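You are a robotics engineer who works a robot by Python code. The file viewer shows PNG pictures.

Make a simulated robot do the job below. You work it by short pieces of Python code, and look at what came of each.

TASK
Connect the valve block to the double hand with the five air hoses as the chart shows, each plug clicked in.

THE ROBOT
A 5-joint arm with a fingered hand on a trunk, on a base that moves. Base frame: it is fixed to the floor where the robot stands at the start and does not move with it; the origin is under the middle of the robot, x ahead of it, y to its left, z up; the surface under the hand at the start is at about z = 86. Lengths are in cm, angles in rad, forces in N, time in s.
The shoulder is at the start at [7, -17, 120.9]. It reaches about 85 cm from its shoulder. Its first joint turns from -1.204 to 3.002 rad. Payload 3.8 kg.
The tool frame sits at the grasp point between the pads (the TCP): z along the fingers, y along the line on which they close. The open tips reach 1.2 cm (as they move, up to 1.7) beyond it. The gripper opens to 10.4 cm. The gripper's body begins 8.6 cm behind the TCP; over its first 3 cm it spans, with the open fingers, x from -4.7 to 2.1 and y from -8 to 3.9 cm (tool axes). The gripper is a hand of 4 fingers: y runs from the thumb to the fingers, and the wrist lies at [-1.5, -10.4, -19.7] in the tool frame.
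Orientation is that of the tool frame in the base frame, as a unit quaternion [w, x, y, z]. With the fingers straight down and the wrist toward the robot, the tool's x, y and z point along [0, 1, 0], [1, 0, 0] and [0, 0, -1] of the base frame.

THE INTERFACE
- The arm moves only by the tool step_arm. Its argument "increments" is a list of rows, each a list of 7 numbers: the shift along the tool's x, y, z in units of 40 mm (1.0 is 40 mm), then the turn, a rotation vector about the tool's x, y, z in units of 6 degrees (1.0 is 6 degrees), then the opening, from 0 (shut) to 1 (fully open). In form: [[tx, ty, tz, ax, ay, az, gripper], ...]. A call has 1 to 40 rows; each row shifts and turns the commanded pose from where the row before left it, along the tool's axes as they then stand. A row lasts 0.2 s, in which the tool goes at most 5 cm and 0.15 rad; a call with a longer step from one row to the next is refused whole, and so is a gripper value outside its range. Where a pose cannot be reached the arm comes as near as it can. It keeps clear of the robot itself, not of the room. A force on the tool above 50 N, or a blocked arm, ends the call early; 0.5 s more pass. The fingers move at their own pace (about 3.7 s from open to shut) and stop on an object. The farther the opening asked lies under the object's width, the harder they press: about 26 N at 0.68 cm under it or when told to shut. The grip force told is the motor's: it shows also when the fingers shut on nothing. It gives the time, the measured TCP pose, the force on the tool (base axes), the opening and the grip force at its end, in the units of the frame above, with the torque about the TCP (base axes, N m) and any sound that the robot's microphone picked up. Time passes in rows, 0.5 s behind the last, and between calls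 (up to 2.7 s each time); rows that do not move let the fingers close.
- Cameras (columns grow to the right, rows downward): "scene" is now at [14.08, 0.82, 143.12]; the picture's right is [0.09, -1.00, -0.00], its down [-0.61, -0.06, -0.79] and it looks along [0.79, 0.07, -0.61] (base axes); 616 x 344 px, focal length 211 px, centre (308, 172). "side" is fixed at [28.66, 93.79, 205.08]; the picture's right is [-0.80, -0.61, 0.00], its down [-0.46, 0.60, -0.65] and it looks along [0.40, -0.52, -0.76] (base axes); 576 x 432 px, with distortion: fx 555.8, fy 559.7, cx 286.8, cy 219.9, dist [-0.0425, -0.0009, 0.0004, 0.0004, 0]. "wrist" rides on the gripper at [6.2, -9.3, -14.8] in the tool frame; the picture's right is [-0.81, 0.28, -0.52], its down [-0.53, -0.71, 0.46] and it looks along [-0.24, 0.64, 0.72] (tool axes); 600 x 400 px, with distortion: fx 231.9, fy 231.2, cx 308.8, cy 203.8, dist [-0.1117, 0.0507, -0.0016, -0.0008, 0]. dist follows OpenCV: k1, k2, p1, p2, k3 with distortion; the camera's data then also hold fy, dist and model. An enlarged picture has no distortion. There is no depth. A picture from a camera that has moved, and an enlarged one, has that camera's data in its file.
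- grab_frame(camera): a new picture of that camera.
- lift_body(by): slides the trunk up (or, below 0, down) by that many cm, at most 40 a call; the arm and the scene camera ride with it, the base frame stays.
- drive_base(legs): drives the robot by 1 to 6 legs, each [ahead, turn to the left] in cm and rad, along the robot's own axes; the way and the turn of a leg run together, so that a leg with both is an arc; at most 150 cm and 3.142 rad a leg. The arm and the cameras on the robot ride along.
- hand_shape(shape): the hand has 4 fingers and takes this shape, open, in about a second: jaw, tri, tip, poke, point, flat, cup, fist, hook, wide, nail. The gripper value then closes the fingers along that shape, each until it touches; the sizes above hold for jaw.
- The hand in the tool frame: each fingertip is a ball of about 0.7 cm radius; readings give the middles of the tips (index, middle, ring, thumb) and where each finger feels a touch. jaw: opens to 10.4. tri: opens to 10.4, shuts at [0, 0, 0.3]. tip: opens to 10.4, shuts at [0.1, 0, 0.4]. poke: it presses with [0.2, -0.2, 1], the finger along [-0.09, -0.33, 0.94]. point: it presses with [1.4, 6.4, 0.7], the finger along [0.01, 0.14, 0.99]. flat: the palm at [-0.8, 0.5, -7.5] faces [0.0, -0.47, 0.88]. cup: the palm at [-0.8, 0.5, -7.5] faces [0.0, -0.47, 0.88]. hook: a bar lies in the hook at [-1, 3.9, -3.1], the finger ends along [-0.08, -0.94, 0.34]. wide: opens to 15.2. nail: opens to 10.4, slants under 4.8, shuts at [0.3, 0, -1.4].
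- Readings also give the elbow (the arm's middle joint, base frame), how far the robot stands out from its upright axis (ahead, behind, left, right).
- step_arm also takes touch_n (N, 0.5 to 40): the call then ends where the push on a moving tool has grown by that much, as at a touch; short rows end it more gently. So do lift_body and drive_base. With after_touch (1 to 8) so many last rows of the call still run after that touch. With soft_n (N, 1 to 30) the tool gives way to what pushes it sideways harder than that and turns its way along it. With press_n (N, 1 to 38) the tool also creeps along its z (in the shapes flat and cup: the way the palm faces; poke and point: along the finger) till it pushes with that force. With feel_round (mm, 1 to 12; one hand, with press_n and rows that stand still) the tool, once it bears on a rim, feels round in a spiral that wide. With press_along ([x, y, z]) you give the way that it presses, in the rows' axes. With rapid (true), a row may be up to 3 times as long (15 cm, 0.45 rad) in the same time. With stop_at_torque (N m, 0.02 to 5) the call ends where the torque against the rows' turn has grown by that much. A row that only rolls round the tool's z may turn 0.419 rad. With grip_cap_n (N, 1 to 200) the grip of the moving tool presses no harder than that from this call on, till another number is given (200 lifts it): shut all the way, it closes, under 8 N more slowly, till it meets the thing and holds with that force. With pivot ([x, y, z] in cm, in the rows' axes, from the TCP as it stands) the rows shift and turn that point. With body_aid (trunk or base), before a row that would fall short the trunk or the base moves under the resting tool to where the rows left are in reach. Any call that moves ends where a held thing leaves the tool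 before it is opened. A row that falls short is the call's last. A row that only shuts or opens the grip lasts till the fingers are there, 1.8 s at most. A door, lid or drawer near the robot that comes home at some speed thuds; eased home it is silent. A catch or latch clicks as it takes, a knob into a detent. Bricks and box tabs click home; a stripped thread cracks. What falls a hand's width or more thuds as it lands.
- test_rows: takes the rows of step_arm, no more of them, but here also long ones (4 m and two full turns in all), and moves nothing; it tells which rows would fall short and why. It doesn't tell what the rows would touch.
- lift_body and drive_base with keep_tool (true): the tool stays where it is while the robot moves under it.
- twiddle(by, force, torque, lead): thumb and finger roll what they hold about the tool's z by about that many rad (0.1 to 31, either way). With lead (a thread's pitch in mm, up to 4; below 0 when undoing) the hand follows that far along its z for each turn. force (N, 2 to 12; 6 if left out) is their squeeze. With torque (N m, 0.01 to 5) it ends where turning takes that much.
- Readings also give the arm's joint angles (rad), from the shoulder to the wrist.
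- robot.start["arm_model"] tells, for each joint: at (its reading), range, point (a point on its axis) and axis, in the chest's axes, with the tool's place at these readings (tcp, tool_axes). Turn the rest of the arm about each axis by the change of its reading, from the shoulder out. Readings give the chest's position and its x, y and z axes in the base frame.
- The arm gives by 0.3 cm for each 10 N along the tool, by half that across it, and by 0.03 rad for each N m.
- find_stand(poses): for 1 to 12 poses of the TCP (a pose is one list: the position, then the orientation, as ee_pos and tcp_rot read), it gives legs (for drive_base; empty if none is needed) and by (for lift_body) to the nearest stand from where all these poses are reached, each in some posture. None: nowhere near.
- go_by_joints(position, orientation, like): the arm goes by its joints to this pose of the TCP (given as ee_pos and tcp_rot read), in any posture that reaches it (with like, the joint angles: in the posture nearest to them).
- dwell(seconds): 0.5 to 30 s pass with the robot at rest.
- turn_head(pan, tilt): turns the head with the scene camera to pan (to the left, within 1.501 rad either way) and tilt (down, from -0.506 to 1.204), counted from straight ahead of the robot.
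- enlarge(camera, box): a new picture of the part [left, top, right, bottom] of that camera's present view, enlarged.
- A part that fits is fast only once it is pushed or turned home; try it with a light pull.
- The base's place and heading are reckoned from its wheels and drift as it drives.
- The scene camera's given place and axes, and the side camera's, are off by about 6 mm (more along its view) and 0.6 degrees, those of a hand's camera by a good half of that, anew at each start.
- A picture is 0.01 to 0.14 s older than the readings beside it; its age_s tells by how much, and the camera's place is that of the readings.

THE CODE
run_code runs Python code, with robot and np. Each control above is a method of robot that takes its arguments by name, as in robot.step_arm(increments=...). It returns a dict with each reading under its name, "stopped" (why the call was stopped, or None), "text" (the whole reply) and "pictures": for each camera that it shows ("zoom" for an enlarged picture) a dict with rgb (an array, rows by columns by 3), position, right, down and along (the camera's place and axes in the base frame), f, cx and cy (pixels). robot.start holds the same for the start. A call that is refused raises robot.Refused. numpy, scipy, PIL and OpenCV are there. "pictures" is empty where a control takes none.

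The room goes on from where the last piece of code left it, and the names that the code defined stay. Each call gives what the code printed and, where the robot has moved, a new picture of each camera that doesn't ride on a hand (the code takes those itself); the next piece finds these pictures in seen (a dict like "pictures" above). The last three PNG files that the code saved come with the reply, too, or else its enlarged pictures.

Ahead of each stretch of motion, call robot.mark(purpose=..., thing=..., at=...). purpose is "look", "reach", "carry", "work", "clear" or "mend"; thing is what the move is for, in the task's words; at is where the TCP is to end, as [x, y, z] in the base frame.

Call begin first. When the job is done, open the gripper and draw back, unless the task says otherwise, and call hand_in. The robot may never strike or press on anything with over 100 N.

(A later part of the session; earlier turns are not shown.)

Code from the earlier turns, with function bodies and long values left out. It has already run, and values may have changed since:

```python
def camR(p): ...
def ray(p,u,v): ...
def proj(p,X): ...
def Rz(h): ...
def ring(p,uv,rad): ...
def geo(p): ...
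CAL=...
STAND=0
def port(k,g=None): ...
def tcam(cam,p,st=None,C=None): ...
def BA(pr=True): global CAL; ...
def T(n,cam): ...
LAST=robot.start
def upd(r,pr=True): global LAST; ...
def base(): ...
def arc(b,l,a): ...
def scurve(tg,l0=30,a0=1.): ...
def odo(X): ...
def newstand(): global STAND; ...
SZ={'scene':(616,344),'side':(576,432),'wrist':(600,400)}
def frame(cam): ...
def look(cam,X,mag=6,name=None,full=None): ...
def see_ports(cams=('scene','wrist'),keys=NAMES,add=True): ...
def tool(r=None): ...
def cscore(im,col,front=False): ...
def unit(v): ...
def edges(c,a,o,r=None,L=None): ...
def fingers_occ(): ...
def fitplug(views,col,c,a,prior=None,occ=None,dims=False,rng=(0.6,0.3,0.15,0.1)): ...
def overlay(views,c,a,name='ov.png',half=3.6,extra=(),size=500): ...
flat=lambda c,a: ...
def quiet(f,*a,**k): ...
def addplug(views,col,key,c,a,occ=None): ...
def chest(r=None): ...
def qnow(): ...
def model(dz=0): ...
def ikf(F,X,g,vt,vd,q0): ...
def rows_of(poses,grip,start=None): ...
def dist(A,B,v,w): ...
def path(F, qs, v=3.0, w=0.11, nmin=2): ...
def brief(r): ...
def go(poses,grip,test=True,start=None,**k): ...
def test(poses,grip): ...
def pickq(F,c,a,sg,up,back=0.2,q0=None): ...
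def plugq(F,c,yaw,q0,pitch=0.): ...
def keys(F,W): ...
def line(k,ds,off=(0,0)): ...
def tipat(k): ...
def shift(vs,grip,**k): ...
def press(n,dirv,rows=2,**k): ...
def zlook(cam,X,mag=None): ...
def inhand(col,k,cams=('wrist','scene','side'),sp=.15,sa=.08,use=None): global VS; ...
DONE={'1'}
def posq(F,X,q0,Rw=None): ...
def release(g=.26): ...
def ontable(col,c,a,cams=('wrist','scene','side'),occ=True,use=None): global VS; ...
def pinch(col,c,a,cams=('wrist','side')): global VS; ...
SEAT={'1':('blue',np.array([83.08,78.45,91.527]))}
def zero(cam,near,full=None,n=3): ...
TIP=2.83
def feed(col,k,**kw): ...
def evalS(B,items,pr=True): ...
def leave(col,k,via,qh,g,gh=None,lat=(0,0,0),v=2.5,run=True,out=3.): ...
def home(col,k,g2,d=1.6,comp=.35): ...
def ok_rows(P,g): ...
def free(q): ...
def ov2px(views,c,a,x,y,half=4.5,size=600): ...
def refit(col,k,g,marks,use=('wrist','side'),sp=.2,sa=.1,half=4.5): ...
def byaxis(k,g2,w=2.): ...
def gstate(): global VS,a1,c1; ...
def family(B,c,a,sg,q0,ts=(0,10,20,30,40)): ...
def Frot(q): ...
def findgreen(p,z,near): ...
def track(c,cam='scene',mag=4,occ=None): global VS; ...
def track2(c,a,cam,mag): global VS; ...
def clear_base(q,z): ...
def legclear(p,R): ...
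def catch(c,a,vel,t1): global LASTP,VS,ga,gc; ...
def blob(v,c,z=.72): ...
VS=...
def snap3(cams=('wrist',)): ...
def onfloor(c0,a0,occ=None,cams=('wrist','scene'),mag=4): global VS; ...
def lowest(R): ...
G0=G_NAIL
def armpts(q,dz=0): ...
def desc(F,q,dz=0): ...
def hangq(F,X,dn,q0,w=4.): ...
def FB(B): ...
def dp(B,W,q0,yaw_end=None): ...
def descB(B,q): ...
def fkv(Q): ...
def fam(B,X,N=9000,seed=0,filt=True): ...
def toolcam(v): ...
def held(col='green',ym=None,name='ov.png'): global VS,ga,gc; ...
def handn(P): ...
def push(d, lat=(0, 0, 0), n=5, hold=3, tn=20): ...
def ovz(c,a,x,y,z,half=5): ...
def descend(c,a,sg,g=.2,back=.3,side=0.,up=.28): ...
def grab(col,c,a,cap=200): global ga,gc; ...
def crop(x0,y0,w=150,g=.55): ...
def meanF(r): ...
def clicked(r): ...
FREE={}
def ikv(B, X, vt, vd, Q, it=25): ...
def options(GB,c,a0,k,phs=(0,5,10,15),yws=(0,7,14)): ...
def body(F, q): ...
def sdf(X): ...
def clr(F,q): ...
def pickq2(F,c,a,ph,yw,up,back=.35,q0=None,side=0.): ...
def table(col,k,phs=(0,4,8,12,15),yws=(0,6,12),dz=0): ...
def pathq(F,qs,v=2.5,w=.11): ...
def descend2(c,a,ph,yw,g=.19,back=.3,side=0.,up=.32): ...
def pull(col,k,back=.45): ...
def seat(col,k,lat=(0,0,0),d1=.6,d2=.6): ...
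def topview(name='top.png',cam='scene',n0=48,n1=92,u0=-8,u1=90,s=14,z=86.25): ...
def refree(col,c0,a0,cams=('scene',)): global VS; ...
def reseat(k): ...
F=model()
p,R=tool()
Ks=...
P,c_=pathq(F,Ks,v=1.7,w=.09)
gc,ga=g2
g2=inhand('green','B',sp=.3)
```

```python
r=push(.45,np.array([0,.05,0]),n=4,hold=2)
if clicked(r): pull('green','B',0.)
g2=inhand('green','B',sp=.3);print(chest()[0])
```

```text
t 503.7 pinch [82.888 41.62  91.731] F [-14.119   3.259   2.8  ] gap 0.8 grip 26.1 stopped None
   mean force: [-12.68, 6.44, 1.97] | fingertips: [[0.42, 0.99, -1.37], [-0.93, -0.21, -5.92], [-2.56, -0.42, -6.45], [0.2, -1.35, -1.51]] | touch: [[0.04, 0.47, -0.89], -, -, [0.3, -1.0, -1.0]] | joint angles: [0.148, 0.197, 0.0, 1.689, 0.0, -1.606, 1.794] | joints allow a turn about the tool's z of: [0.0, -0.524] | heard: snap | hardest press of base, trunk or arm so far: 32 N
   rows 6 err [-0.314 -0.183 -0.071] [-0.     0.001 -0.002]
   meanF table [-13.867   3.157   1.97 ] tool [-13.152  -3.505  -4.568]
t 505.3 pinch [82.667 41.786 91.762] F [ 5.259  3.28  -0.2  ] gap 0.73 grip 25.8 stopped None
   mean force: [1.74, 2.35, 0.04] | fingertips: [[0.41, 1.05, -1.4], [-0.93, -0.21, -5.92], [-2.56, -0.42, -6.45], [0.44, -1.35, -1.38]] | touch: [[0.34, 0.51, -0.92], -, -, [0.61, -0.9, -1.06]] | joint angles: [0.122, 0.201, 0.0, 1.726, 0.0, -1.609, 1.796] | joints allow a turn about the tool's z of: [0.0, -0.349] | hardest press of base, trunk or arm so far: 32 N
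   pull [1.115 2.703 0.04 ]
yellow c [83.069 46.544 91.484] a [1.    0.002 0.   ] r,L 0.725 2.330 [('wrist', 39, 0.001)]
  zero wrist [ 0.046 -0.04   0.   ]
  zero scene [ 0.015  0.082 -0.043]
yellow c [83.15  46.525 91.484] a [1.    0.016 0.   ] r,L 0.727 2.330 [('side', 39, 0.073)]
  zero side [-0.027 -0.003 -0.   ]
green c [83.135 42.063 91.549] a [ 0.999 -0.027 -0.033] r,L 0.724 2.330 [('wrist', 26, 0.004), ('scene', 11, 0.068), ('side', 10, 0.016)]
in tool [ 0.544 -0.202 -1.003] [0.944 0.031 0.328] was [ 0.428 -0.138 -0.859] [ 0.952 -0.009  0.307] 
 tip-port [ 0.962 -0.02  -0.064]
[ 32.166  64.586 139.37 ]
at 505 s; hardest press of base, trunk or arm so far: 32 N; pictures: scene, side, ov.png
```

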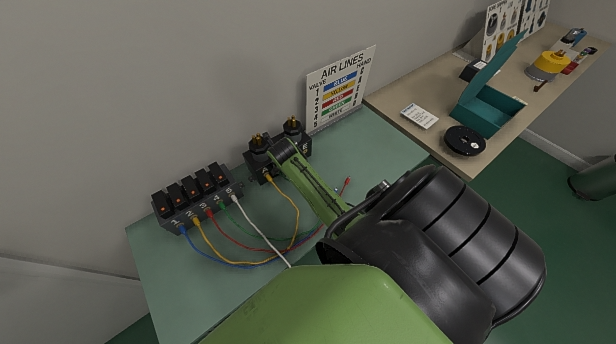

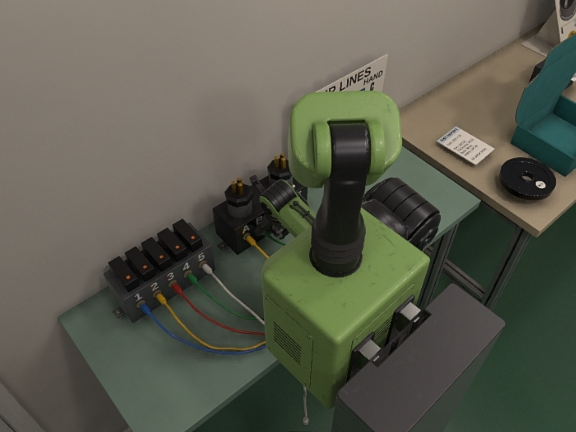

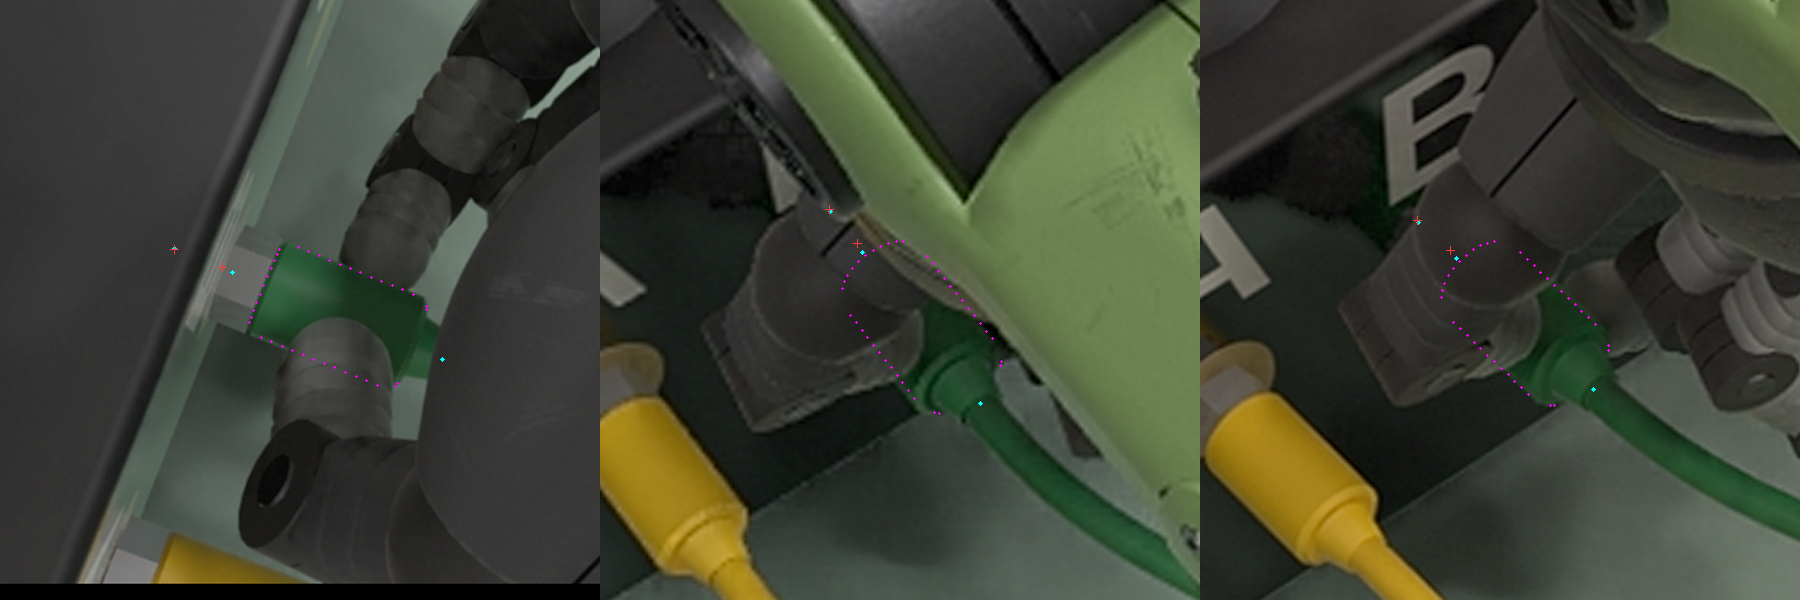

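```python
DONE.add('B');SEAT['B']=('green',np.array([83.1,port('B')[1],91.5]))
refree('red',(66.6,21.7,86.69),(.35,-.93,0));refree('blue',(65.7,29.3,86.69),(.38,-.92,0),cams=('wrist',));overlay(VS,*FREE['blue'],half=8,size=700)
for dz in (0,3,5,7): print('dz',dz);table('blue','C',phs=(0,4,8,12),yws=(-8,0,8),dz=dz)
snap3()
```

```text
red c [66.366 21.887 86.69 ] a [ 0.413 -0.911 -0.001] r,L 0.724 2.330 [('scene', 39, 0.016)]
blue c [65.7  29.3  86.69] a [ 0.382 -0.924  0.   ] r,L 0.725 2.330 [('wrist', 0, None)]
dz 0
8 8 [-0.07  0.37  1.69 -2.01  2.68] lean 9 (9.8, 4) e3 1.06 | ins [ 0.2   0.27  1.62 -1.69  1.66] 0.00 roll 22 (1.1, 4)
12 0 [-0.09  0.36  1.72 -1.97  2.88] lean 15 (11.6, 4) e3 0.71 | ins [ 0.15  0.28  1.67 -1.61  1.74] 0.00 roll 22 (1.3, 11)
12 8 [-0.12  0.37  1.75 -1.94  2.74] lean 13 (11.4, 4) e3 0.17 | ins [ 0.17  0.27  1.65 -1.64  1.71] 0.00 roll 22 (1.3, 11)
dz 3
4 0 [ 0.02  0.33  1.47 -2.    2.75] lean 7 (8.7, 4) e3 1.16 | ins [ 0.21  0.26  1.5  -1.61  1.64] 0.00 roll 23 (0.9, 4)
4 8 [ 0.01  0.34  1.5  -1.98  2.59] lean 3 (8.0, 4) e3 0.82 | ins [ 0.25  0.25  1.46 -1.66  1.59] 0.00 roll 23 (0.2, 4)
8 -8 [-0.    0.32  1.51 -1.96  2.96] lean 14 (10.5, 4) e3 0.71 | ins [ 0.15  0.26  1.57 -1.53  1.73] 0.00 roll 23 (1.3, 11)
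8 0 [-0.03  0.33  1.55 -1.94  2.81] lean 11 (10.1, 4) e3 0.29 | ins [ 0.18  0.26  1.54 -1.57  1.68] 0.00 roll 23 (1.2, 11)
8 8 [-0.05  0.34  1.57 -1.92  2.66] lean 8 (9.6, 4) e3 0.00 | ins [ 0.21  0.26  1.5  -1.61  1.64] 0.00 roll 23 (0.9, 4)
12 0 [-0.08  0.34  1.61 -1.88  2.86] lean 14 (11.5, 4) e3 0.00 | ins [ 0.15  0.26  1.56 -1.53  1.72] 0.00 roll 23 (1.3, 11)
12 8 [-0.1   0.35  1.64 -1.85  2.72] lean 11 (11.1, 4) e3 0.00 | ins [ 0.17  0.26  1.54 -1.57  1.69] 0.00 roll 23 (1.2, 11)
dz 5
0 -8 [ 0.11  0.3   1.27 -1.98  2.85] lean 8 (7.7, 4) e3 1.30 | ins [ 0.21  0.25  1.44 -1.54  1.65] 0.00 roll 23 (1.0, 4)
0 0 [ 0.1   0.31  1.3  -1.98  2.69] lean 3 (6.9, 4) e3 1.05 | ins [ 0.26  0.24  1.38 -1.6   1.59] 0.00 roll 23 (0.3, 4)
0 8 [ 0.09  0.32  1.31 -1.98  2.52] lean -2 (5.9, 4) e3 0.87 | ins [ 0.31  0.24  1.31 -1.65  1.52] 0.00 roll 24 (-0.3, 4)
4 -8 [ 0.06  0.31  1.35 -1.94  2.9 ] lean 10 (9.2, 4) e3 0.49 | ins [ 0.18  0.25  1.47 -1.51  1.68] 0.00 roll 23 (1.2, 11)
4 0 [ 0.04  0.32  1.39 -1.93  2.74] lean 6 (8.5, 4) e3 0.20 | ins [ 0.22  0.25  1.42 -1.56  1.63] 0.00 roll 23 (0.8, 4)
4 8 [ 0.03  0.33  1.41 -1.92  2.58] lean 2 (7.8, 4) e3 0.00 | ins [ 0.26  0.24  1.37 -1.61  1.58] 0.00 roll 24 (0.2, 4)
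8 -8 [ 0.01  0.31  1.43 -1.9   2.95] lean 13 (10.5, 4) e3 0.00 | ins [ 0.16  0.25  1.49 -1.47  1.72] 0.00 roll 24 (1.3, 11)
8 0 [-0.01  0.32  1.46 -1.88  2.8 ] lean 10 (10.0, 4) e3 0.00 | ins [ 0.19  0.25  1.46 -1.52  1.67] 0.00 roll 23 (1.2, 11)
8 8 [-0.03  0.33  1.49 -1.86  2.65] lean 6 (9.4, 4) e3 0.00 | ins [ 0.22  0.25  1.42 -1.56  1.63] 0.00 roll 23 (0.8, 4)
12 -8 [-0.03  0.31  1.49 -1.84  3.  ] lean 15 (11.8, 4) e3 0.10 | ins [ 0.14  0.25  1.51 -1.44  1.74] 0.00 roll 24 (1.3, 11)
12 0 [-0.06  0.32  1.53 -1.82  2.85] lean 13 (11.4, 4) e3 0.00 | ins [ 0.16  0.25  1.49 -1.48  1.71] 0.00 roll 24 (1.3, 11)
12 8 [-0.09  0.34  1.56 -1.79  2.71] lean 10 (11.0, 4) e3 0.00 | ins [ 0.18  0.25  1.46 -1.51  1.68] 0.00 roll 23 (1.2, 11)
dz 7
0 -8 [ 0.14  0.29  1.17 -1.91  2.85] lean 7 (7.6, 4) e3 0.06 | ins [ 0.22  0.24  1.35 -1.48  1.64] 0.00 roll 24 (1.0, 4)
0 0 [ 0.12  0.3   1.2  -1.91  2.68] lean 2 (6.7, 4) e3 0.00 | ins [ 0.27  0.24  1.29 -1.54  1.57] 0.00 roll 24 (0.2, 4)
0 8 [ 0.12  0.31  1.2  -1.91  2.5 ] lean -4 (5.7, 4) e3 0.00 | ins [ 0.33  0.23  1.21 -1.59  1.5 ] 0.00 roll 25 (-0.3, 4)
4 -8 [ 0.08  0.3   1.26 -1.87  2.89] lean 10 (9.1, 4) e3 0.00 | ins [ 0.19  0.24  1.38 -1.45  1.67] 0.00 roll 24 (1.2, 11)
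4 0 [ 0.06  0.31  1.29 -1.86  2.73] lean 5 (8.4, 4) e3 0.00 | ins [ 0.23  0.24  1.34 -1.5   1.62] 0.00 roll 24 (0.8, 4)
4 8 [ 0.05  0.31  1.31 -1.85  2.57] lean 1 (7.6, 4) e3 0.00 | ins [ 0.28  0.24  1.28 -1.55  1.56] 0.00 roll 24 (0.1, 4)
8 -8 [ 0.03  0.3   1.34 -1.83  2.94] lean 12 (10.5, 4) e3 0.00 | ins [ 0.17  0.24  1.41 -1.42  1.7 ] 0.00 roll 24 (1.2, 11)
8 0 [ 0.01  0.31  1.37 -1.81  2.79] lean 9 (9.9, 4) e3 0.00 | ins [ 0.2   0.24  1.37 -1.46  1.66] 0.00 roll 24 (1.1, 12)
8 8 [-0.01  0.32  1.4  -1.79  2.63] lean 5 (9.3, 4) e3 0.00 | ins [ 0.24  0.24  1.34 -1.5   1.62] 0.00 roll 24 (0.7, 4)
12 -8 [-0.02  0.3   1.4  -1.78  2.99] lean 14 (11.8, 4) e3 0.00 | ins [ 0.15  0.24  1.43 -1.39  1.73] 0.00 roll 24 (1.3, 11)
12 0 [-0.05  0.31  1.44 -1.75  2.84] lean 12 (11.3, 4) e3 0.00 | ins [ 0.17  0.24  1.4  -1.42  1.7 ] 0.00 roll 24 (1.2, 11)
12 8 [-0.07  0.32  1.47 -1.73  2.69] lean 9 (10.8, 4) e3 0.00 | ins [ 0.2   0.24  1.38 -1.46  1.67] 0.00 roll 24 (1.2, 12)
at 505 s; hardest press of base, trunk or arm so far: 32 N; pictures: ov.png, wrist.png
```

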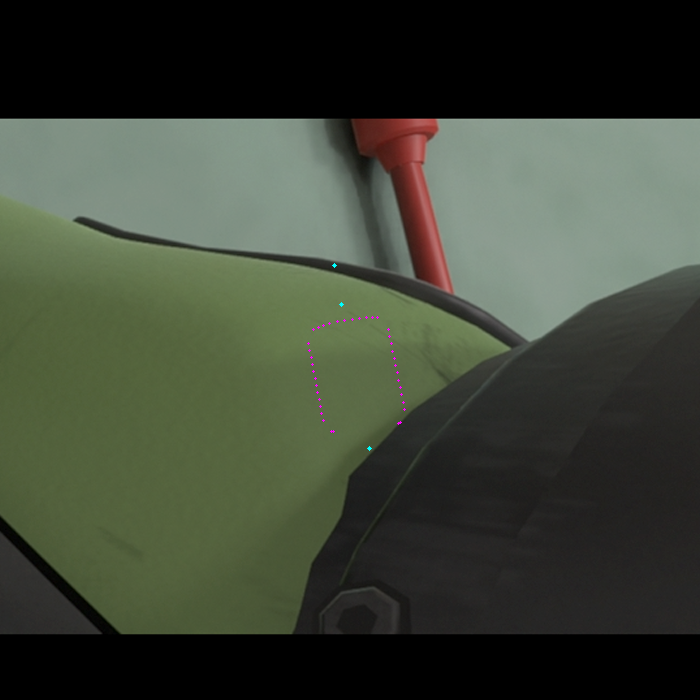

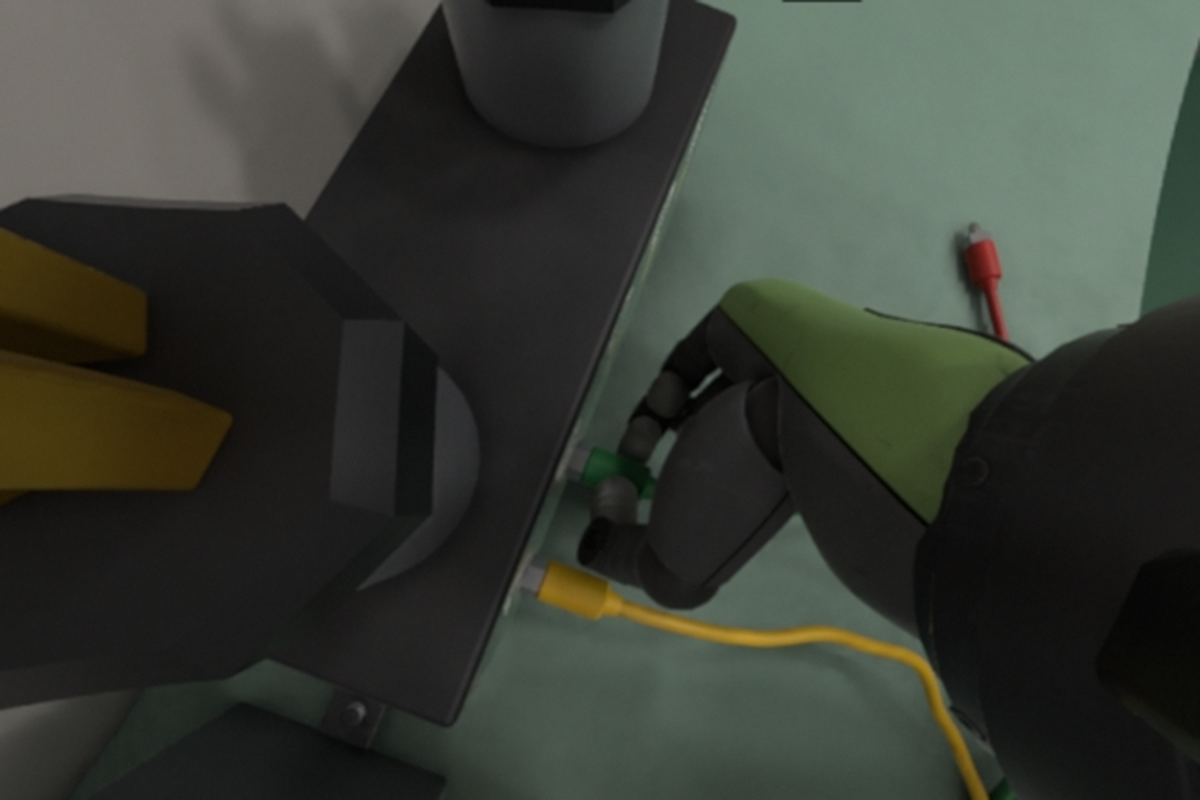

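```python
def tableB(col,k,dh,dz,phs=(0,4,8,12),yws=(0,8),ca=None):
    b=base();F=FB((b[0],b[1],b[2]+dh,chest()[0][2]+dz));c,a=FREE[col] if ca is None else ca
    for ph in phs:
        for yw in yws:
            q,e=pickq2(F,c,a,ph,yw,.28)
            if e>.05: continue
            at=F(q)[1].T@Rz(np.radians(yw))@a;q2,e2=ikf(F,port(k)-[2.2,0,0],G0,at,np.array([1.,0,0]),np.array([.5,.3,1.2,-1.5,2.2]))
            print(' ',ph,yw,q.round(2),'lean %.0f'%np.degrees(np.arcsin(at[2])),'e3 %.2f'%pickq2(F,c,a,ph,yw,3)[1],'| ins',q2.round(2),'%.2f roll %.0f'%(e2,np.degrees(np.arcsin(-F(q2)[1][2,1]))),clr(F,q2))
    return F
for dh,dz in ((0,0),(.08,0),(.15,0),(.15,3)):
    print(dh,dz);F=tableB('blue','C',dh,dz)
    q,e=ikf(F,np.array([77,60.8,89.5]),G0,np.array([np.cos(.1),0,np.sin(.1)]),unit(np.array([1,0,.15])),np.array([.2,-.1,1.7,-1.7,1.7]));print('  cage',q.round(2),e,F(q)[1][2])
```

```text
0 0
  12 0 [-0.09  0.35  1.72 -1.98  2.88] lean 15 e3 0.76 | ins [ 0.14  0.27  1.67 -1.62  1.74] 0.00 roll 23 (1.3, 11)
  12 8 [-0.12  0.37  1.76 -1.94  2.74] lean 13 e3 0.22 | ins [ 0.16  0.27  1.65 -1.65  1.71] 0.00 roll 23 (1.3, 11)
  cage [-0.02 -0.17  1.79 -1.54  1.65] 1.5837937386201397e-12 [ 0.214 -0.729 -0.65 ]
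0.08 0
  8 8 [-0.17  0.41  1.75 -1.97  2.84] lean 16 e3 0.61 | ins [ 0.07  0.35  1.73 -1.62  1.84] 0.00 roll 19 (1.3, 11)
  12 8 [-0.22  0.42  1.8  -1.91  2.9 ] lean 19 e3 0.00 | ins [ 0.04  0.35  1.75 -1.57  1.88] 0.00 roll 20 (1.3, 10)
  cage [-0.05 -0.11  1.84 -1.55  1.74] 3.3438831402830604e-12 [ 0.217 -0.699 -0.682]
0.15 0
  4 8 [-0.2   0.44  1.74 -2.01  2.91] lean 18 e3 1.07 | ins [-0.01  0.42  1.78 -1.59  1.96] 0.00 roll 16 (1.3, 10)
  8 8 [-0.25  0.45  1.78 -1.94  2.97] lean 21 e3 0.22 | ins [-0.04  0.43  1.79 -1.55  2.  ] 0.00 roll 17 (1.4, 10)
  cage [-0.07 -0.05  1.88 -1.56  1.82] 4.514781236291874e-11 [ 0.22  -0.67  -0.709]
0.15 3
  0 0 [-0.1   0.4   1.52 -2.    2.97] lean 17 e3 1.30 | ins [-0.01  0.4   1.68 -1.51  1.94] 0.00 roll 17 (1.3, 10)
  0 8 [-0.13  0.41  1.56 -1.98  2.82] lean 13 e3 0.73 | ins [ 0.03  0.39  1.65 -1.57  1.88] 0.00 roll 17 (0.7, 4)
  4 8 [-0.18  0.42  1.62 -1.92  2.89] lean 16 e3 0.00 | ins [-0.    0.4   1.67 -1.52  1.93] 0.00 roll 17 (1.3, 10)
  8 8 [-0.23  0.42  1.67 -1.86  2.95] lean 19 e3 0.00 | ins [-0.03  0.4   1.69 -1.48  1.97] 0.00 roll 18 (1.3, 10)
  cage [-0.08 -0.05  1.78 -1.46  1.82] 4.0269008123951783e-11 [ 0.22  -0.668 -0.71 ]
at 505 s; hardest press of base, trunk or arm so far: 32 N; pictures: none, as the robot has not moved
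```

```python
cB,aB=FREE['blue'];b=base();FN=FB((b[0],b[1],b[2]+.15,chest()[0][2]+3.5))
qh,e=pickq2(FN,cB,aB,10,8,7.,.3);print(qh,e)
F,Kq=leave('green','B',(73,33,97),qh,.21,out=2.6);print(F(qh)[0])
P,c_=pathq(F,Kq+[qh],v=2.8,w=.12);assert c_>.8 and ok_rows(P,.19)
robot.mark(purpose='reach',thing='blue air hose, free plug',at=odo(cB))
r=go(P,.21);reseat('B')
r=upd(robot.lift_body(by=3.5),False)
r=upd(robot.drive_base(legs=[[0,.15]]),False);brief(r)
newstand(); see_ports(('scene','wrist'),keys='CDE'); BA(False);print(base(),CAL['st'][-2:])
cB,aB=ontable('blue',cB,aB,cams=('wrist','scene'));topview()
```

```text
[-0.28   0.483  1.91  -2.007  3.002] 0.3841004056105568
t 507.2 pinch [82.539 41.857 91.793] F [ 0.655 -0.145  0.3  ] gap 2.14 grip 0.0 stopped None
   mean force: [0.56, 0.66, 0.4] | fingertips: [[0.17, 1.83, -1.35], [-0.86, -0.32, -4.75], [-2.56, -0.69, -5.54], [0.17, -1.92, -1.51]] | joint angles: [0.122, 0.201, 0.0, 1.726, 0.0, -1.609, 1.796] | joints allow a turn about the tool's z of: [0.0, -0.524] | hardest press of base, trunk or arm so far: 32 N
[60.084 25.151 88.657]
rows 14 min clearance (1.8, 10) lowest 90.0
every row is in reach
t 511.2 pinch [59.479 25.322 90.168] F [-0.194 -0.049 -0.2  ] gap 2.14 grip 0.0 stopped None
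   fingertips: [[0.17, 1.83, -1.35], [-0.85, -0.41, -4.71], [-2.56, -0.69, -5.54], [0.17, -1.92, -1.51]] | joint angles: [-0.286, 0.487, 0.0, 1.918, 0.0, -2.011, 3.007] | joints allow a turn about the tool's z of: [0.0, 0.0] | hardest press of base, trunk or arm so far: 32 N
   rows 14 err [-0.288 -0.126  0.113] [-0.004 -0.    -0.001]
green c [83.143 41.914 91.468] a [ 1.     0.006 -0.008] r,L 0.766 2.330 [('scene', 39, 0.032), ('side', 39, 0.017)]
seated B tip-port [ 0.973 -0.078 -0.072]
t 513.4 pinch [65.23  29.832 93.608] F [0.096 0.849 0.5  ] gap 2.14 grip 0.1 stopped None
   fingertips: [[0.17, 1.83, -1.35], [-0.85, -0.41, -4.71], [-2.56, -0.69, -5.54], [0.17, -1.92, -1.51]] | joint angles: [-0.286, 0.487, 0.0, 1.915, 0.0, -2.007, 3.007] | hardest press of base, trunk or arm so far: 32 N
scene [('C', [0.06, -0.02]), ('D', [0.04, -0.02]), ('E', [0.05, -0.02])]
wrist []
[31.848 64.965  0.204] [array([ 0.224, -1.053,  0.246]), array([ 0.217, -0.977,  0.246])]
  zero wrist [0. 0. 0.]
  zero scene [-0.003  0.004 -0.003]
blue c [65.394 29.674 86.69 ] a [ 0.432 -0.902 -0.   ] r,L 0.725 2.330 [('wrist', 15, 0.007), ('scene', 0, None)]
at 513 s; hardest press of base, trunk or arm so far: 32 N; pictures: scene, side, ov.png, top.png
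```

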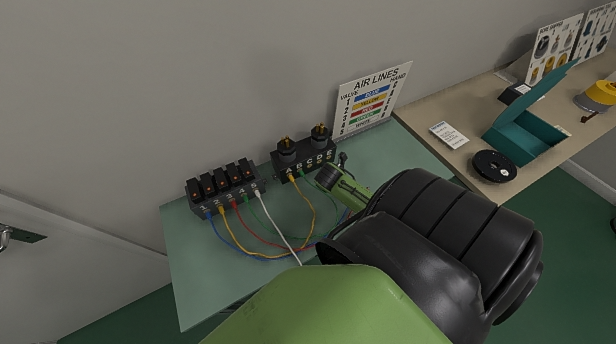

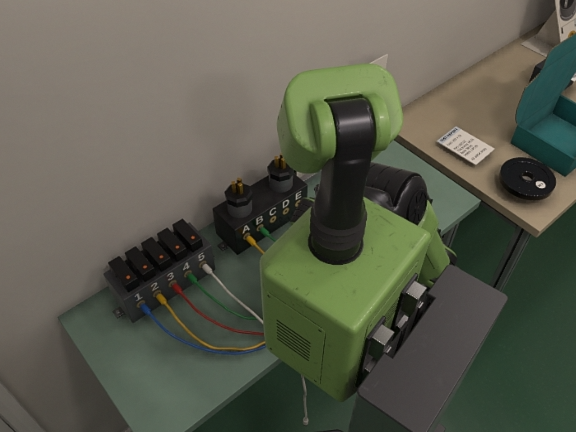

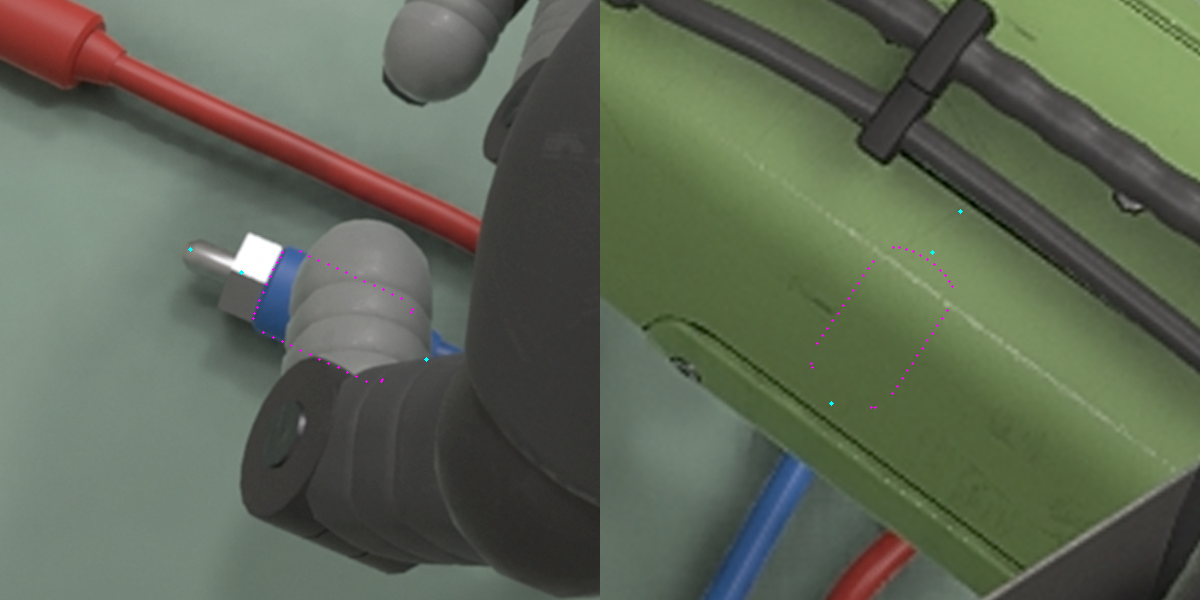

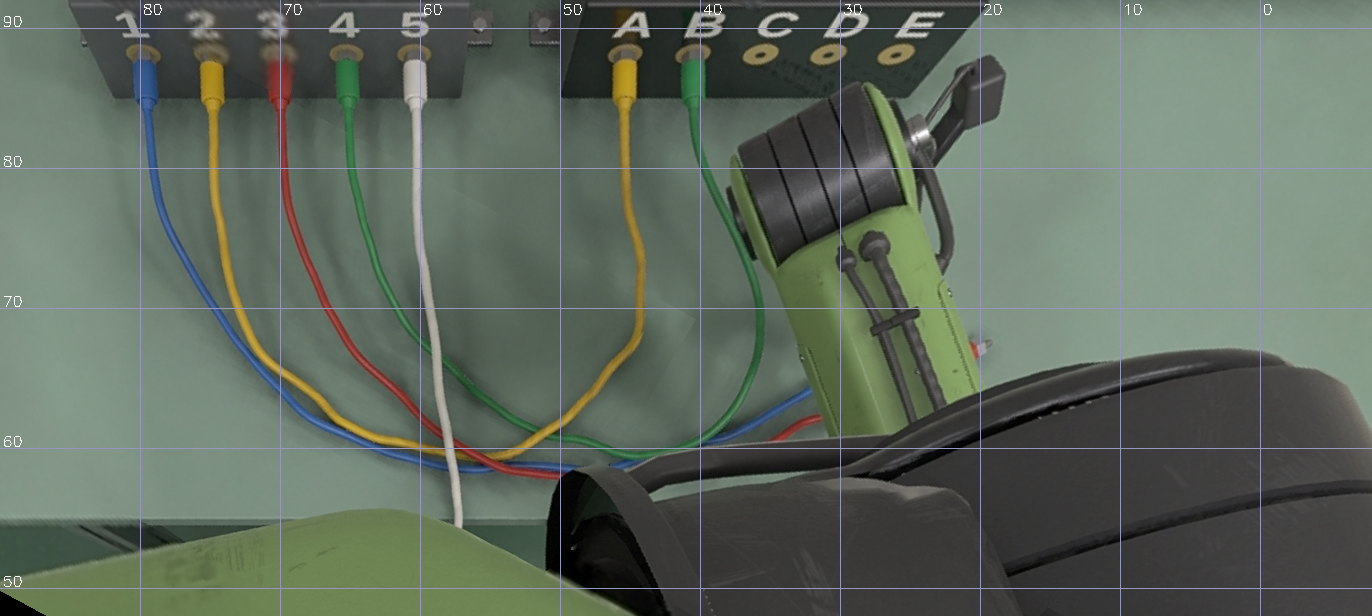

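```python
FREE['blue']=(cB,aB);table('blue','C',phs=(2,4),yws=(0,3,6))
F=model();PH,YW=3.5,4;qh,e=pickq2(F,cB,aB,PH+1,YW,2.3,.3);print(qh,e)
P,c_=pathq(F,[qh],v=2.,w=.1);assert ok_rows(P,.19);r=go(P,.185)
cB,aB=ontable('blue',cB,aB,cams=('wrist',))
```

```text
2 0 [-0.13  0.4   1.55 -1.95  2.94] lean 17 (9.5, 4) e3 0.43 | ins [ 0.    0.4   1.64 -1.49  1.94] 0.00 roll 17 (1.3, 10)
2 3 [-0.15  0.41  1.56 -1.94  2.89] lean 15 (9.4, 4) e3 0.23 | ins [ 0.02  0.4   1.63 -1.52  1.92] 0.00 roll 17 (1.3, 11)
2 6 [-0.16  0.41  1.58 -1.93  2.84] lean 14 (9.3, 4) e3 0.03 | ins [ 0.03  0.4   1.62 -1.54  1.9 ] 0.00 roll 17 (1.0, 4)
4 0 [-0.16  0.4   1.58 -1.92  2.97] lean 18 (10.2, 4) e3 0.01 | ins [-0.01  0.4   1.65 -1.47  1.96] 0.00 roll 17 (1.3, 10)
4 3 [-0.17  0.41  1.59 -1.91  2.92] lean 17 (10.1, 4) e3 0.00 | ins [ 0.    0.4   1.64 -1.49  1.94] 0.00 roll 17 (1.3, 10)
4 6 [-0.18  0.41  1.61 -1.9   2.87] lean 15 (10.1, 4) e3 0.00 | ins [ 0.01  0.4   1.64 -1.51  1.92] 0.00 roll 17 (1.3, 11)
[-0.197  0.429  1.685 -1.959  2.926] 5.058563839283848e-07
rows 5 min clearance (10.8, 4) lowest 89.2
every row is in reach
t 514.8 pinch [65.126 30.043 89.031] F [ 0.024  0.728 -0.3  ] gap 1.82 grip 0.1 stopped None
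   fingertips: [[0.28, 1.71, -1.37], [-0.85, -0.41, -4.71], [-2.56, -0.69, -5.54], [0.16, -1.82, -1.51]] | joint angles: [-0.199, 0.428, 0.0, 1.688, 0.0, -1.958, 2.929] | joints allow a turn about the tool's z of: [0.0, 0.0] | hardest press of base, trunk or arm so far: 32 N
   rows 5 err [-0.137  0.103  0.04 ] [ 0.003 -0.002  0.001]
  zero wrist [0. 0. 0.]
blue c [65.201 29.53  86.706] a [ 0.459 -0.889 -0.   ] r,L 0.726 2.330 [('wrist', 27, 0.012)]
at 515 s; hardest press of base, trunk or arm so far: 32 N; pictures: scene, side, ov.png
```

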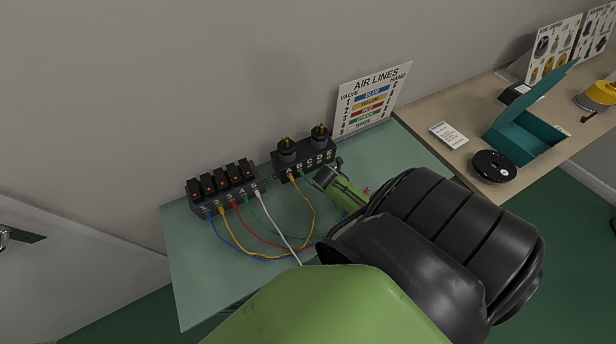

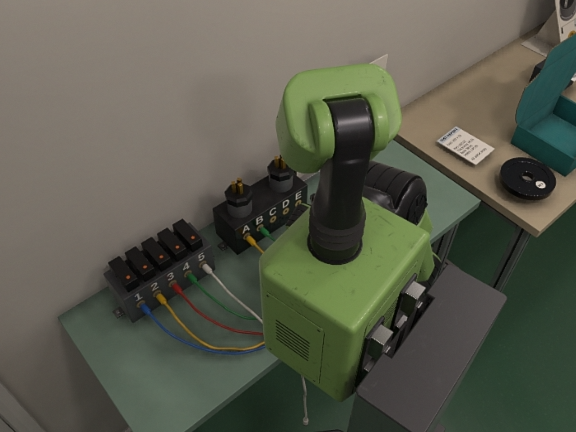

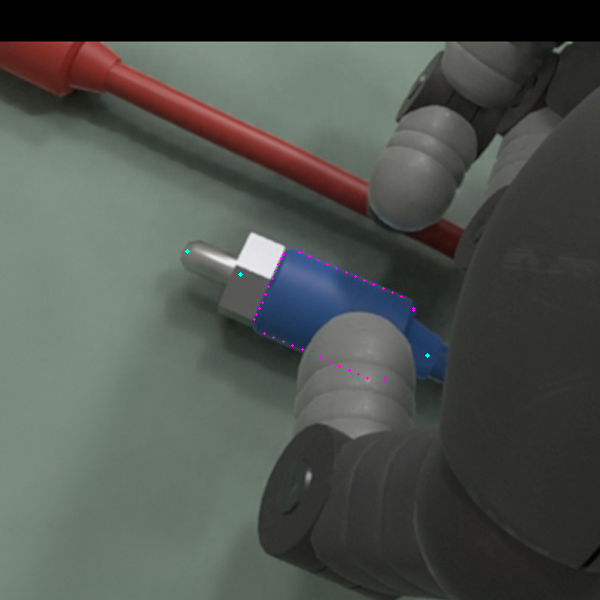

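```python
def rel(c):
    pc,Rc=toolcam(VS[0]);p,R=tool();c2=p+R@(Rc.T@(c-pc));print('rel',c2-c);return np.r_[c2[:2],86.69]
cB=rel(cB)*.7+.3*np.array([65.39,29.67,86.69]);YW=2
d_=descend2(cB,aB,PH,YW,g=.18,back=.35,side=-.03,up=.3)
if d_[2]>-.55: grab('blue',cB,Rz(np.radians(YW))@aB)
else: look('wrist',cB,3,name='w1')
```

```text
rel [ 0.14  -0.08   0.099]
ik [-0.166  0.412  1.585 -1.912  2.902] 9.297289702183399e-07 (10.0, 4)
every row is in reach
t 516.7 pinch [65.349 29.727 87.219] F [-0.533 -0.752  1.4  ] gap 1.86 grip 0.1 stopped stopped in row 6: the force on the tool changed by as much as was asked; the commanded pose now lies on the row's line, as far along as the tool got
   fingertips: [[0.31, 1.64, -1.33], [-0.85, -0.41, -4.71], [-2.56, -0.69, -5.54], [0.16, -1.82, -1.51]] | joint angles: [-0.164, 0.415, 0.0, 1.59, 0.0, -1.925, 2.899] | joints allow a turn about the tool's z of: [0.0, 0.0] | hardest press of base, trunk or arm so far: 32 N | stopped in row 6: the force on the tool changed by as much as was asked; the commanded pose now lies on the row's line, as far along as the tool got
   rows 6 err [ 0.121 -0.122  0.229] [-0.005  0.005 -0.003]
plug from pinch 0.19075262304698143 0.12595284583671204 -0.5289179606920413
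t 518.9 pinch [65.293 29.703 87.159] F [-0.582 -0.558  2.2  ] gap 0.87 grip 14.0 stopped None
   mean force: [-0.59, 0.16, 1.34] | fingertips: [[0.34, 1.04, -1.4], [-0.88, -0.14, -5.94], [-2.52, -0.39, -6.62], [0.28, -1.35, -1.46]] | touch: [[0.02, 0.63, -0.84], -, -, [0.13, -0.77, -0.96]] | joint angles: [-0.162, 0.414, 0.0, 1.59, 0.0, -1.925, 2.899] | joints allow a turn about the tool's z of: [0.0, 0.0] | hardest press of base, trunk or arm so far: 32 N
held [ 0.472 -0.131 -1.031] [0.967 0.022 0.253] lean 15 ahead 0.26 out 0.35
at 519 s; hardest press of base, trunk or arm so far: 32 N; pictures: scene, side, ov.png
```

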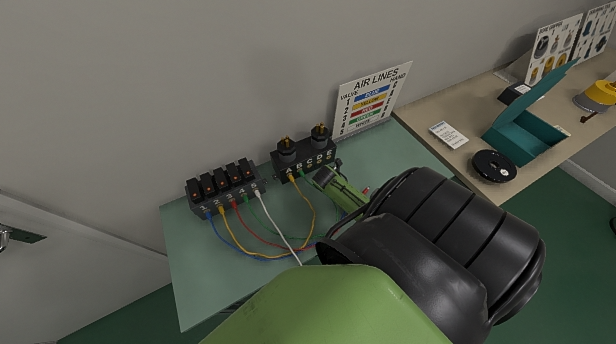

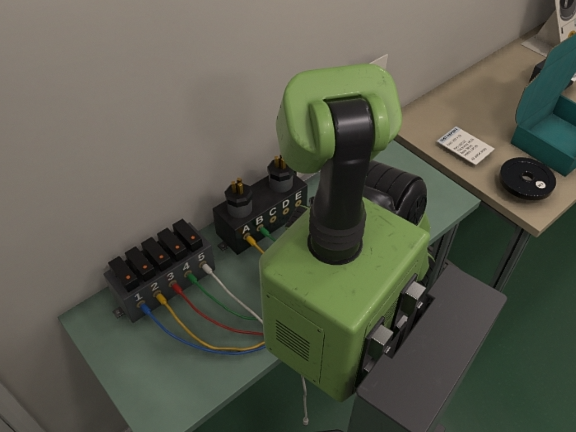

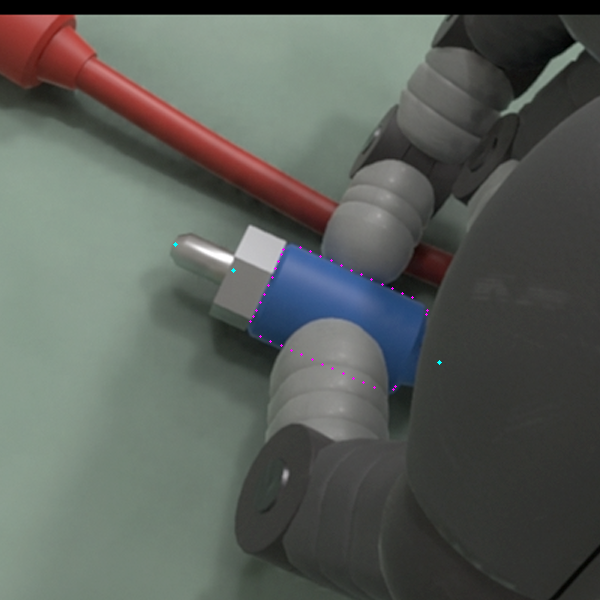

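```python
robot.mark(purpose='carry',thing='blue air hose plug to hand port C',at=odo(port('C')-[4.3,0,0]))
F=model();p,R=tool();c=p+R@gc
Ks=[posq(F,p+R@G0+[0,0,2.2],qnow())]+keys(F,[((70,30.8,93),-38),((77,35,93.5),-10),(port('C')-[TIP+1.3,0,0],0)])
P,c_=pathq(F,Ks,v=1.7,w=.09);assert c_>1.5 and ok_rows(P,0.)
r=go(P,0.);held('blue',name='ov0.png');g2=inhand('blue','C')
F=model();print(clr(F,plugq(F,port('C')-[1.5,0,0],0,qnow())))
```

```text
[-0.216  0.499  1.873 -1.917  2.56 ] roll 8
[-0.146  0.476  1.86  -1.678  2.118] roll 13
[-0.055  0.416  1.722 -1.534  1.92 ] roll 16
rows 17 min clearance (3.3, 4) lowest 88.0
every row is in reach
t 523.6 pinch [80.369 37.443 91.957] F [-1.115 -0.486 -0.1  ] gap 0.71 grip 11.4 stopped None
   fingertips: [[0.34, 1.04, -1.4], [-0.88, -0.14, -5.94], [-2.52, -0.39, -6.62], [0.38, -1.38, -1.47]] | touch: [[0.0, 0.62, -0.93], -, -, [0.02, -0.77, -0.92]] | joint angles: [-0.065, 0.417, 0.0, 1.731, 0.0, -1.524, 1.925] | joints allow a turn about the tool's z of: [0.0, 0.0] | hardest press of base, trunk or arm so far: 32 N
   rows 17 err [-0.123  0.118  0.143] [ 0.006 -0.009  0.004]
held [ 0.424 -0.132 -0.909] [0.975 0.041 0.219] lean 13 ahead 0.18 out 0.50
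green c [83.068 41.828 91.467] a [1.    0.018 0.   ] r,L 0.725 2.330 [('wrist', 39, 0.004)]
  zero wrist [0.094 0.065 0.001]
green c [83.169 41.909 91.468] a [ 1.    -0.015 -0.   ] r,L 0.726 2.330 [('scene', 39, 0.031)]
  zero scene [-0.024  0.011 -0.   ]
  zero side [ 0.004 -0.025  0.019]
blue c [80.784 37.795 92.06 ] a [ 0.997 -0.025  0.072] r,L 0.724 2.330 [('wrist', 25, 0.007), ('scene', 0, None), ('side', 9, 0.066)]
in tool [ 0.611 -0.405 -1.34 ] [0.982 0.032 0.185] was [ 0.424 -0.132 -0.909] [0.975 0.041 0.219] 
 tip-port [-1.394  0.213  0.747]
(0.8, 11)
at 524 s; hardest press of base, trunk or arm so far: 32 N; pictures: scene, side, ov0.png, ov.png
```

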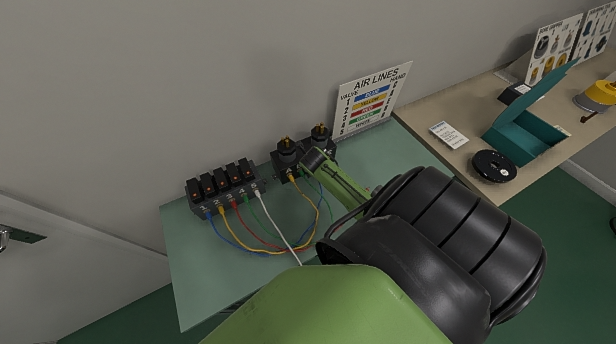

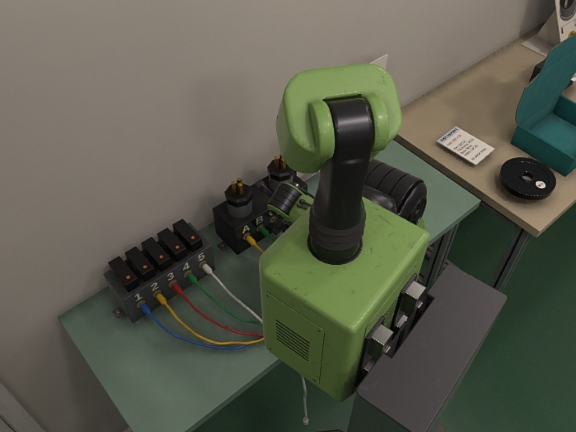

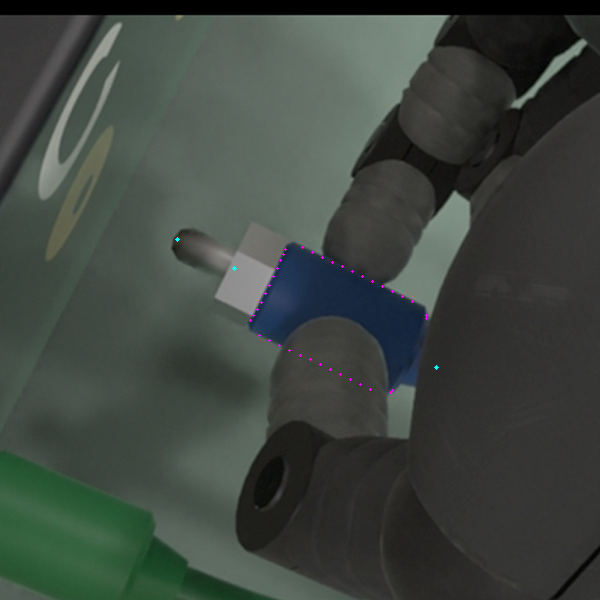

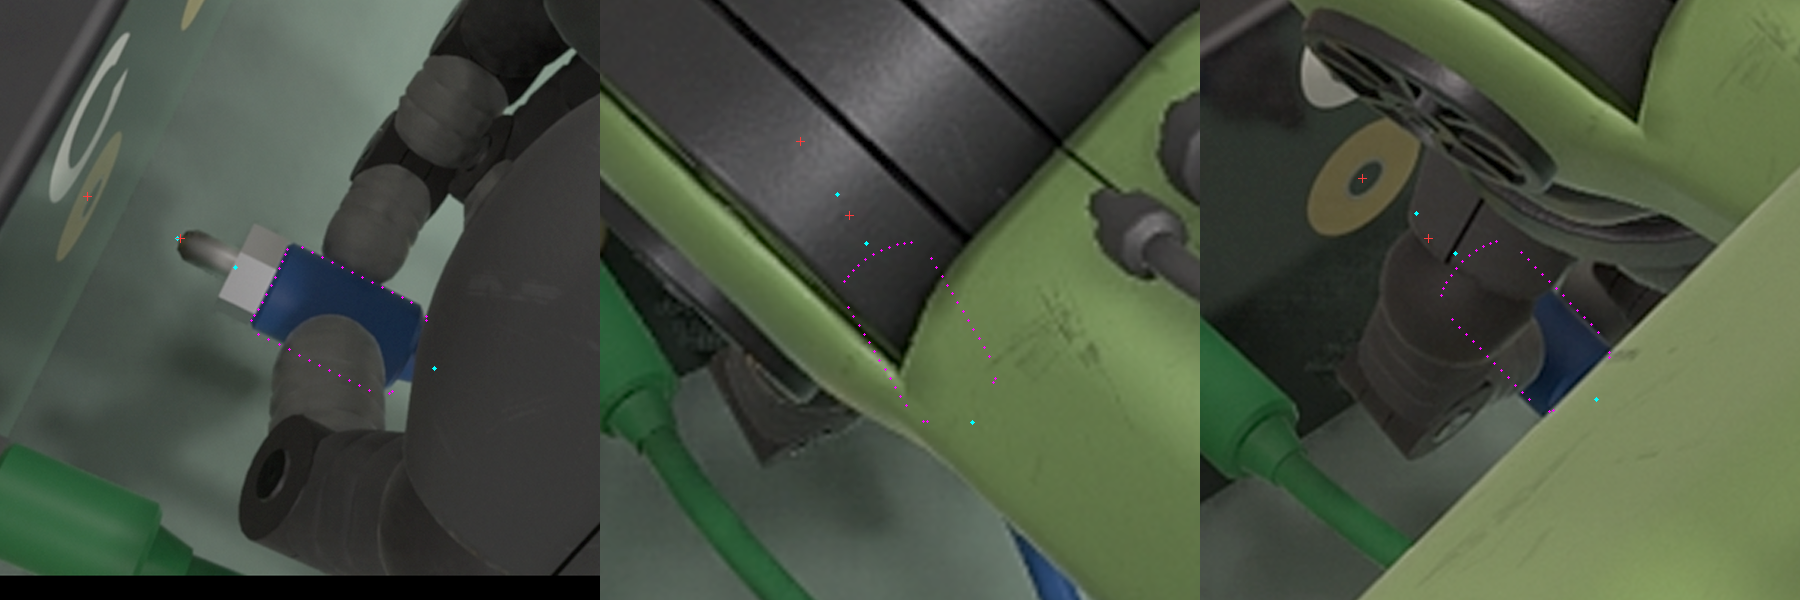

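```python
def camfix():
    full=frame('wrist');tc=tcam('wrist',full);W,H=SZ['wrist'];A_=[np.eye(3)/.15];y_=[np.zeros(3)];used=[]
    for k in 'ABCDE':
        X=SEAT[k][1] if k in DONE else port(k);c=(X-tc['position'])@camR(tc);uv=proj(tc,X)
        if c[2]<5 or not(8<uv[0]<W-8 and 8<uv[1]<H-8): continue
        v=look('wrist',X,4,full=full);t=tcam('wrist',v)
        if k in DONE:
            c1,_=quiet(fitplug,[v],SEAT[k][0],X,[1,0,0],lambda c,a:[(c[2]-X[2])/.005,a[2]/.002],fingers_occ());o=t['position'];d=unit(c1-o);s=.07
        else:
            r=ring(v,proj(t,X),v['f']/c[2]*(np.linalg.norm(c)/c[2])**.5)
            if r is None: continue
            o,d=ray(t,*r[0]);s=.03
        Pm=np.eye(3)-np.outer(d,d);e=Pm@(X-o)
        if np.linalg.norm(e)<.5: A_.append(Pm/s);y_.append(e/s);used.append((k,e.round(2).tolist()))
    A_=np.vstack(A_);e=np.linalg.lstsq(A_,np.concatenate(y_),rcond=None)[0];print('camfix',e,'+-',np.sqrt(np.diag(np.linalg.inv(A_.T@A_))),used);return e
def inhand2(col,k,ym=None):
    global VS
    held(col,ym,name=None);pc,Rc=toolcam(VS[0]);e=camfix();c1=pc+e+Rc@gc;a1=Rc@ga;p,R=tool();print('tool by cam - reading',pc+e-p,'\n c',c1,'a',a1,'tip-port',c1+a1*TIP-port(k))
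    VS[0]['position']=VS[0]['position']+Rz(-CAL['st'][STAND][2])@e;VS=[VS[0]]+[quiet(zlook,cm,c1) for cm in('scene','side')]
    overlay(VS,c1,a1,extra=[port(k),port(k)*[0,1,1]+[(c1+a1*2.65)[0],0,0]],half=4.5,size=600);return R.T@(c1-p),R.T@a1
g2=inhand2('blue','C',-.14)
```

```text
held [ 0.431 -0.133 -0.914] [0.977 0.033 0.21 ] lean 12 ahead 0.18 out 0.49
camfix [0.085 0.11  0.054] +- [0.027 0.037 0.075] [('A', [0.05, 0.15, 0.04]), ('B', [0.07, 0.09, 0.0]), ('D', [0.11, 0.07, -0.02])]
tool by cam - reading [ 0.015 -0.062 -0.092] 
 c [80.745 37.598 91.453] a [ 0.999 -0.018  0.047] tip-port [-1.429  0.037  0.066]
at 524 s; hardest press of base, trunk or arm so far: 32 N; pictures: ov.png
```

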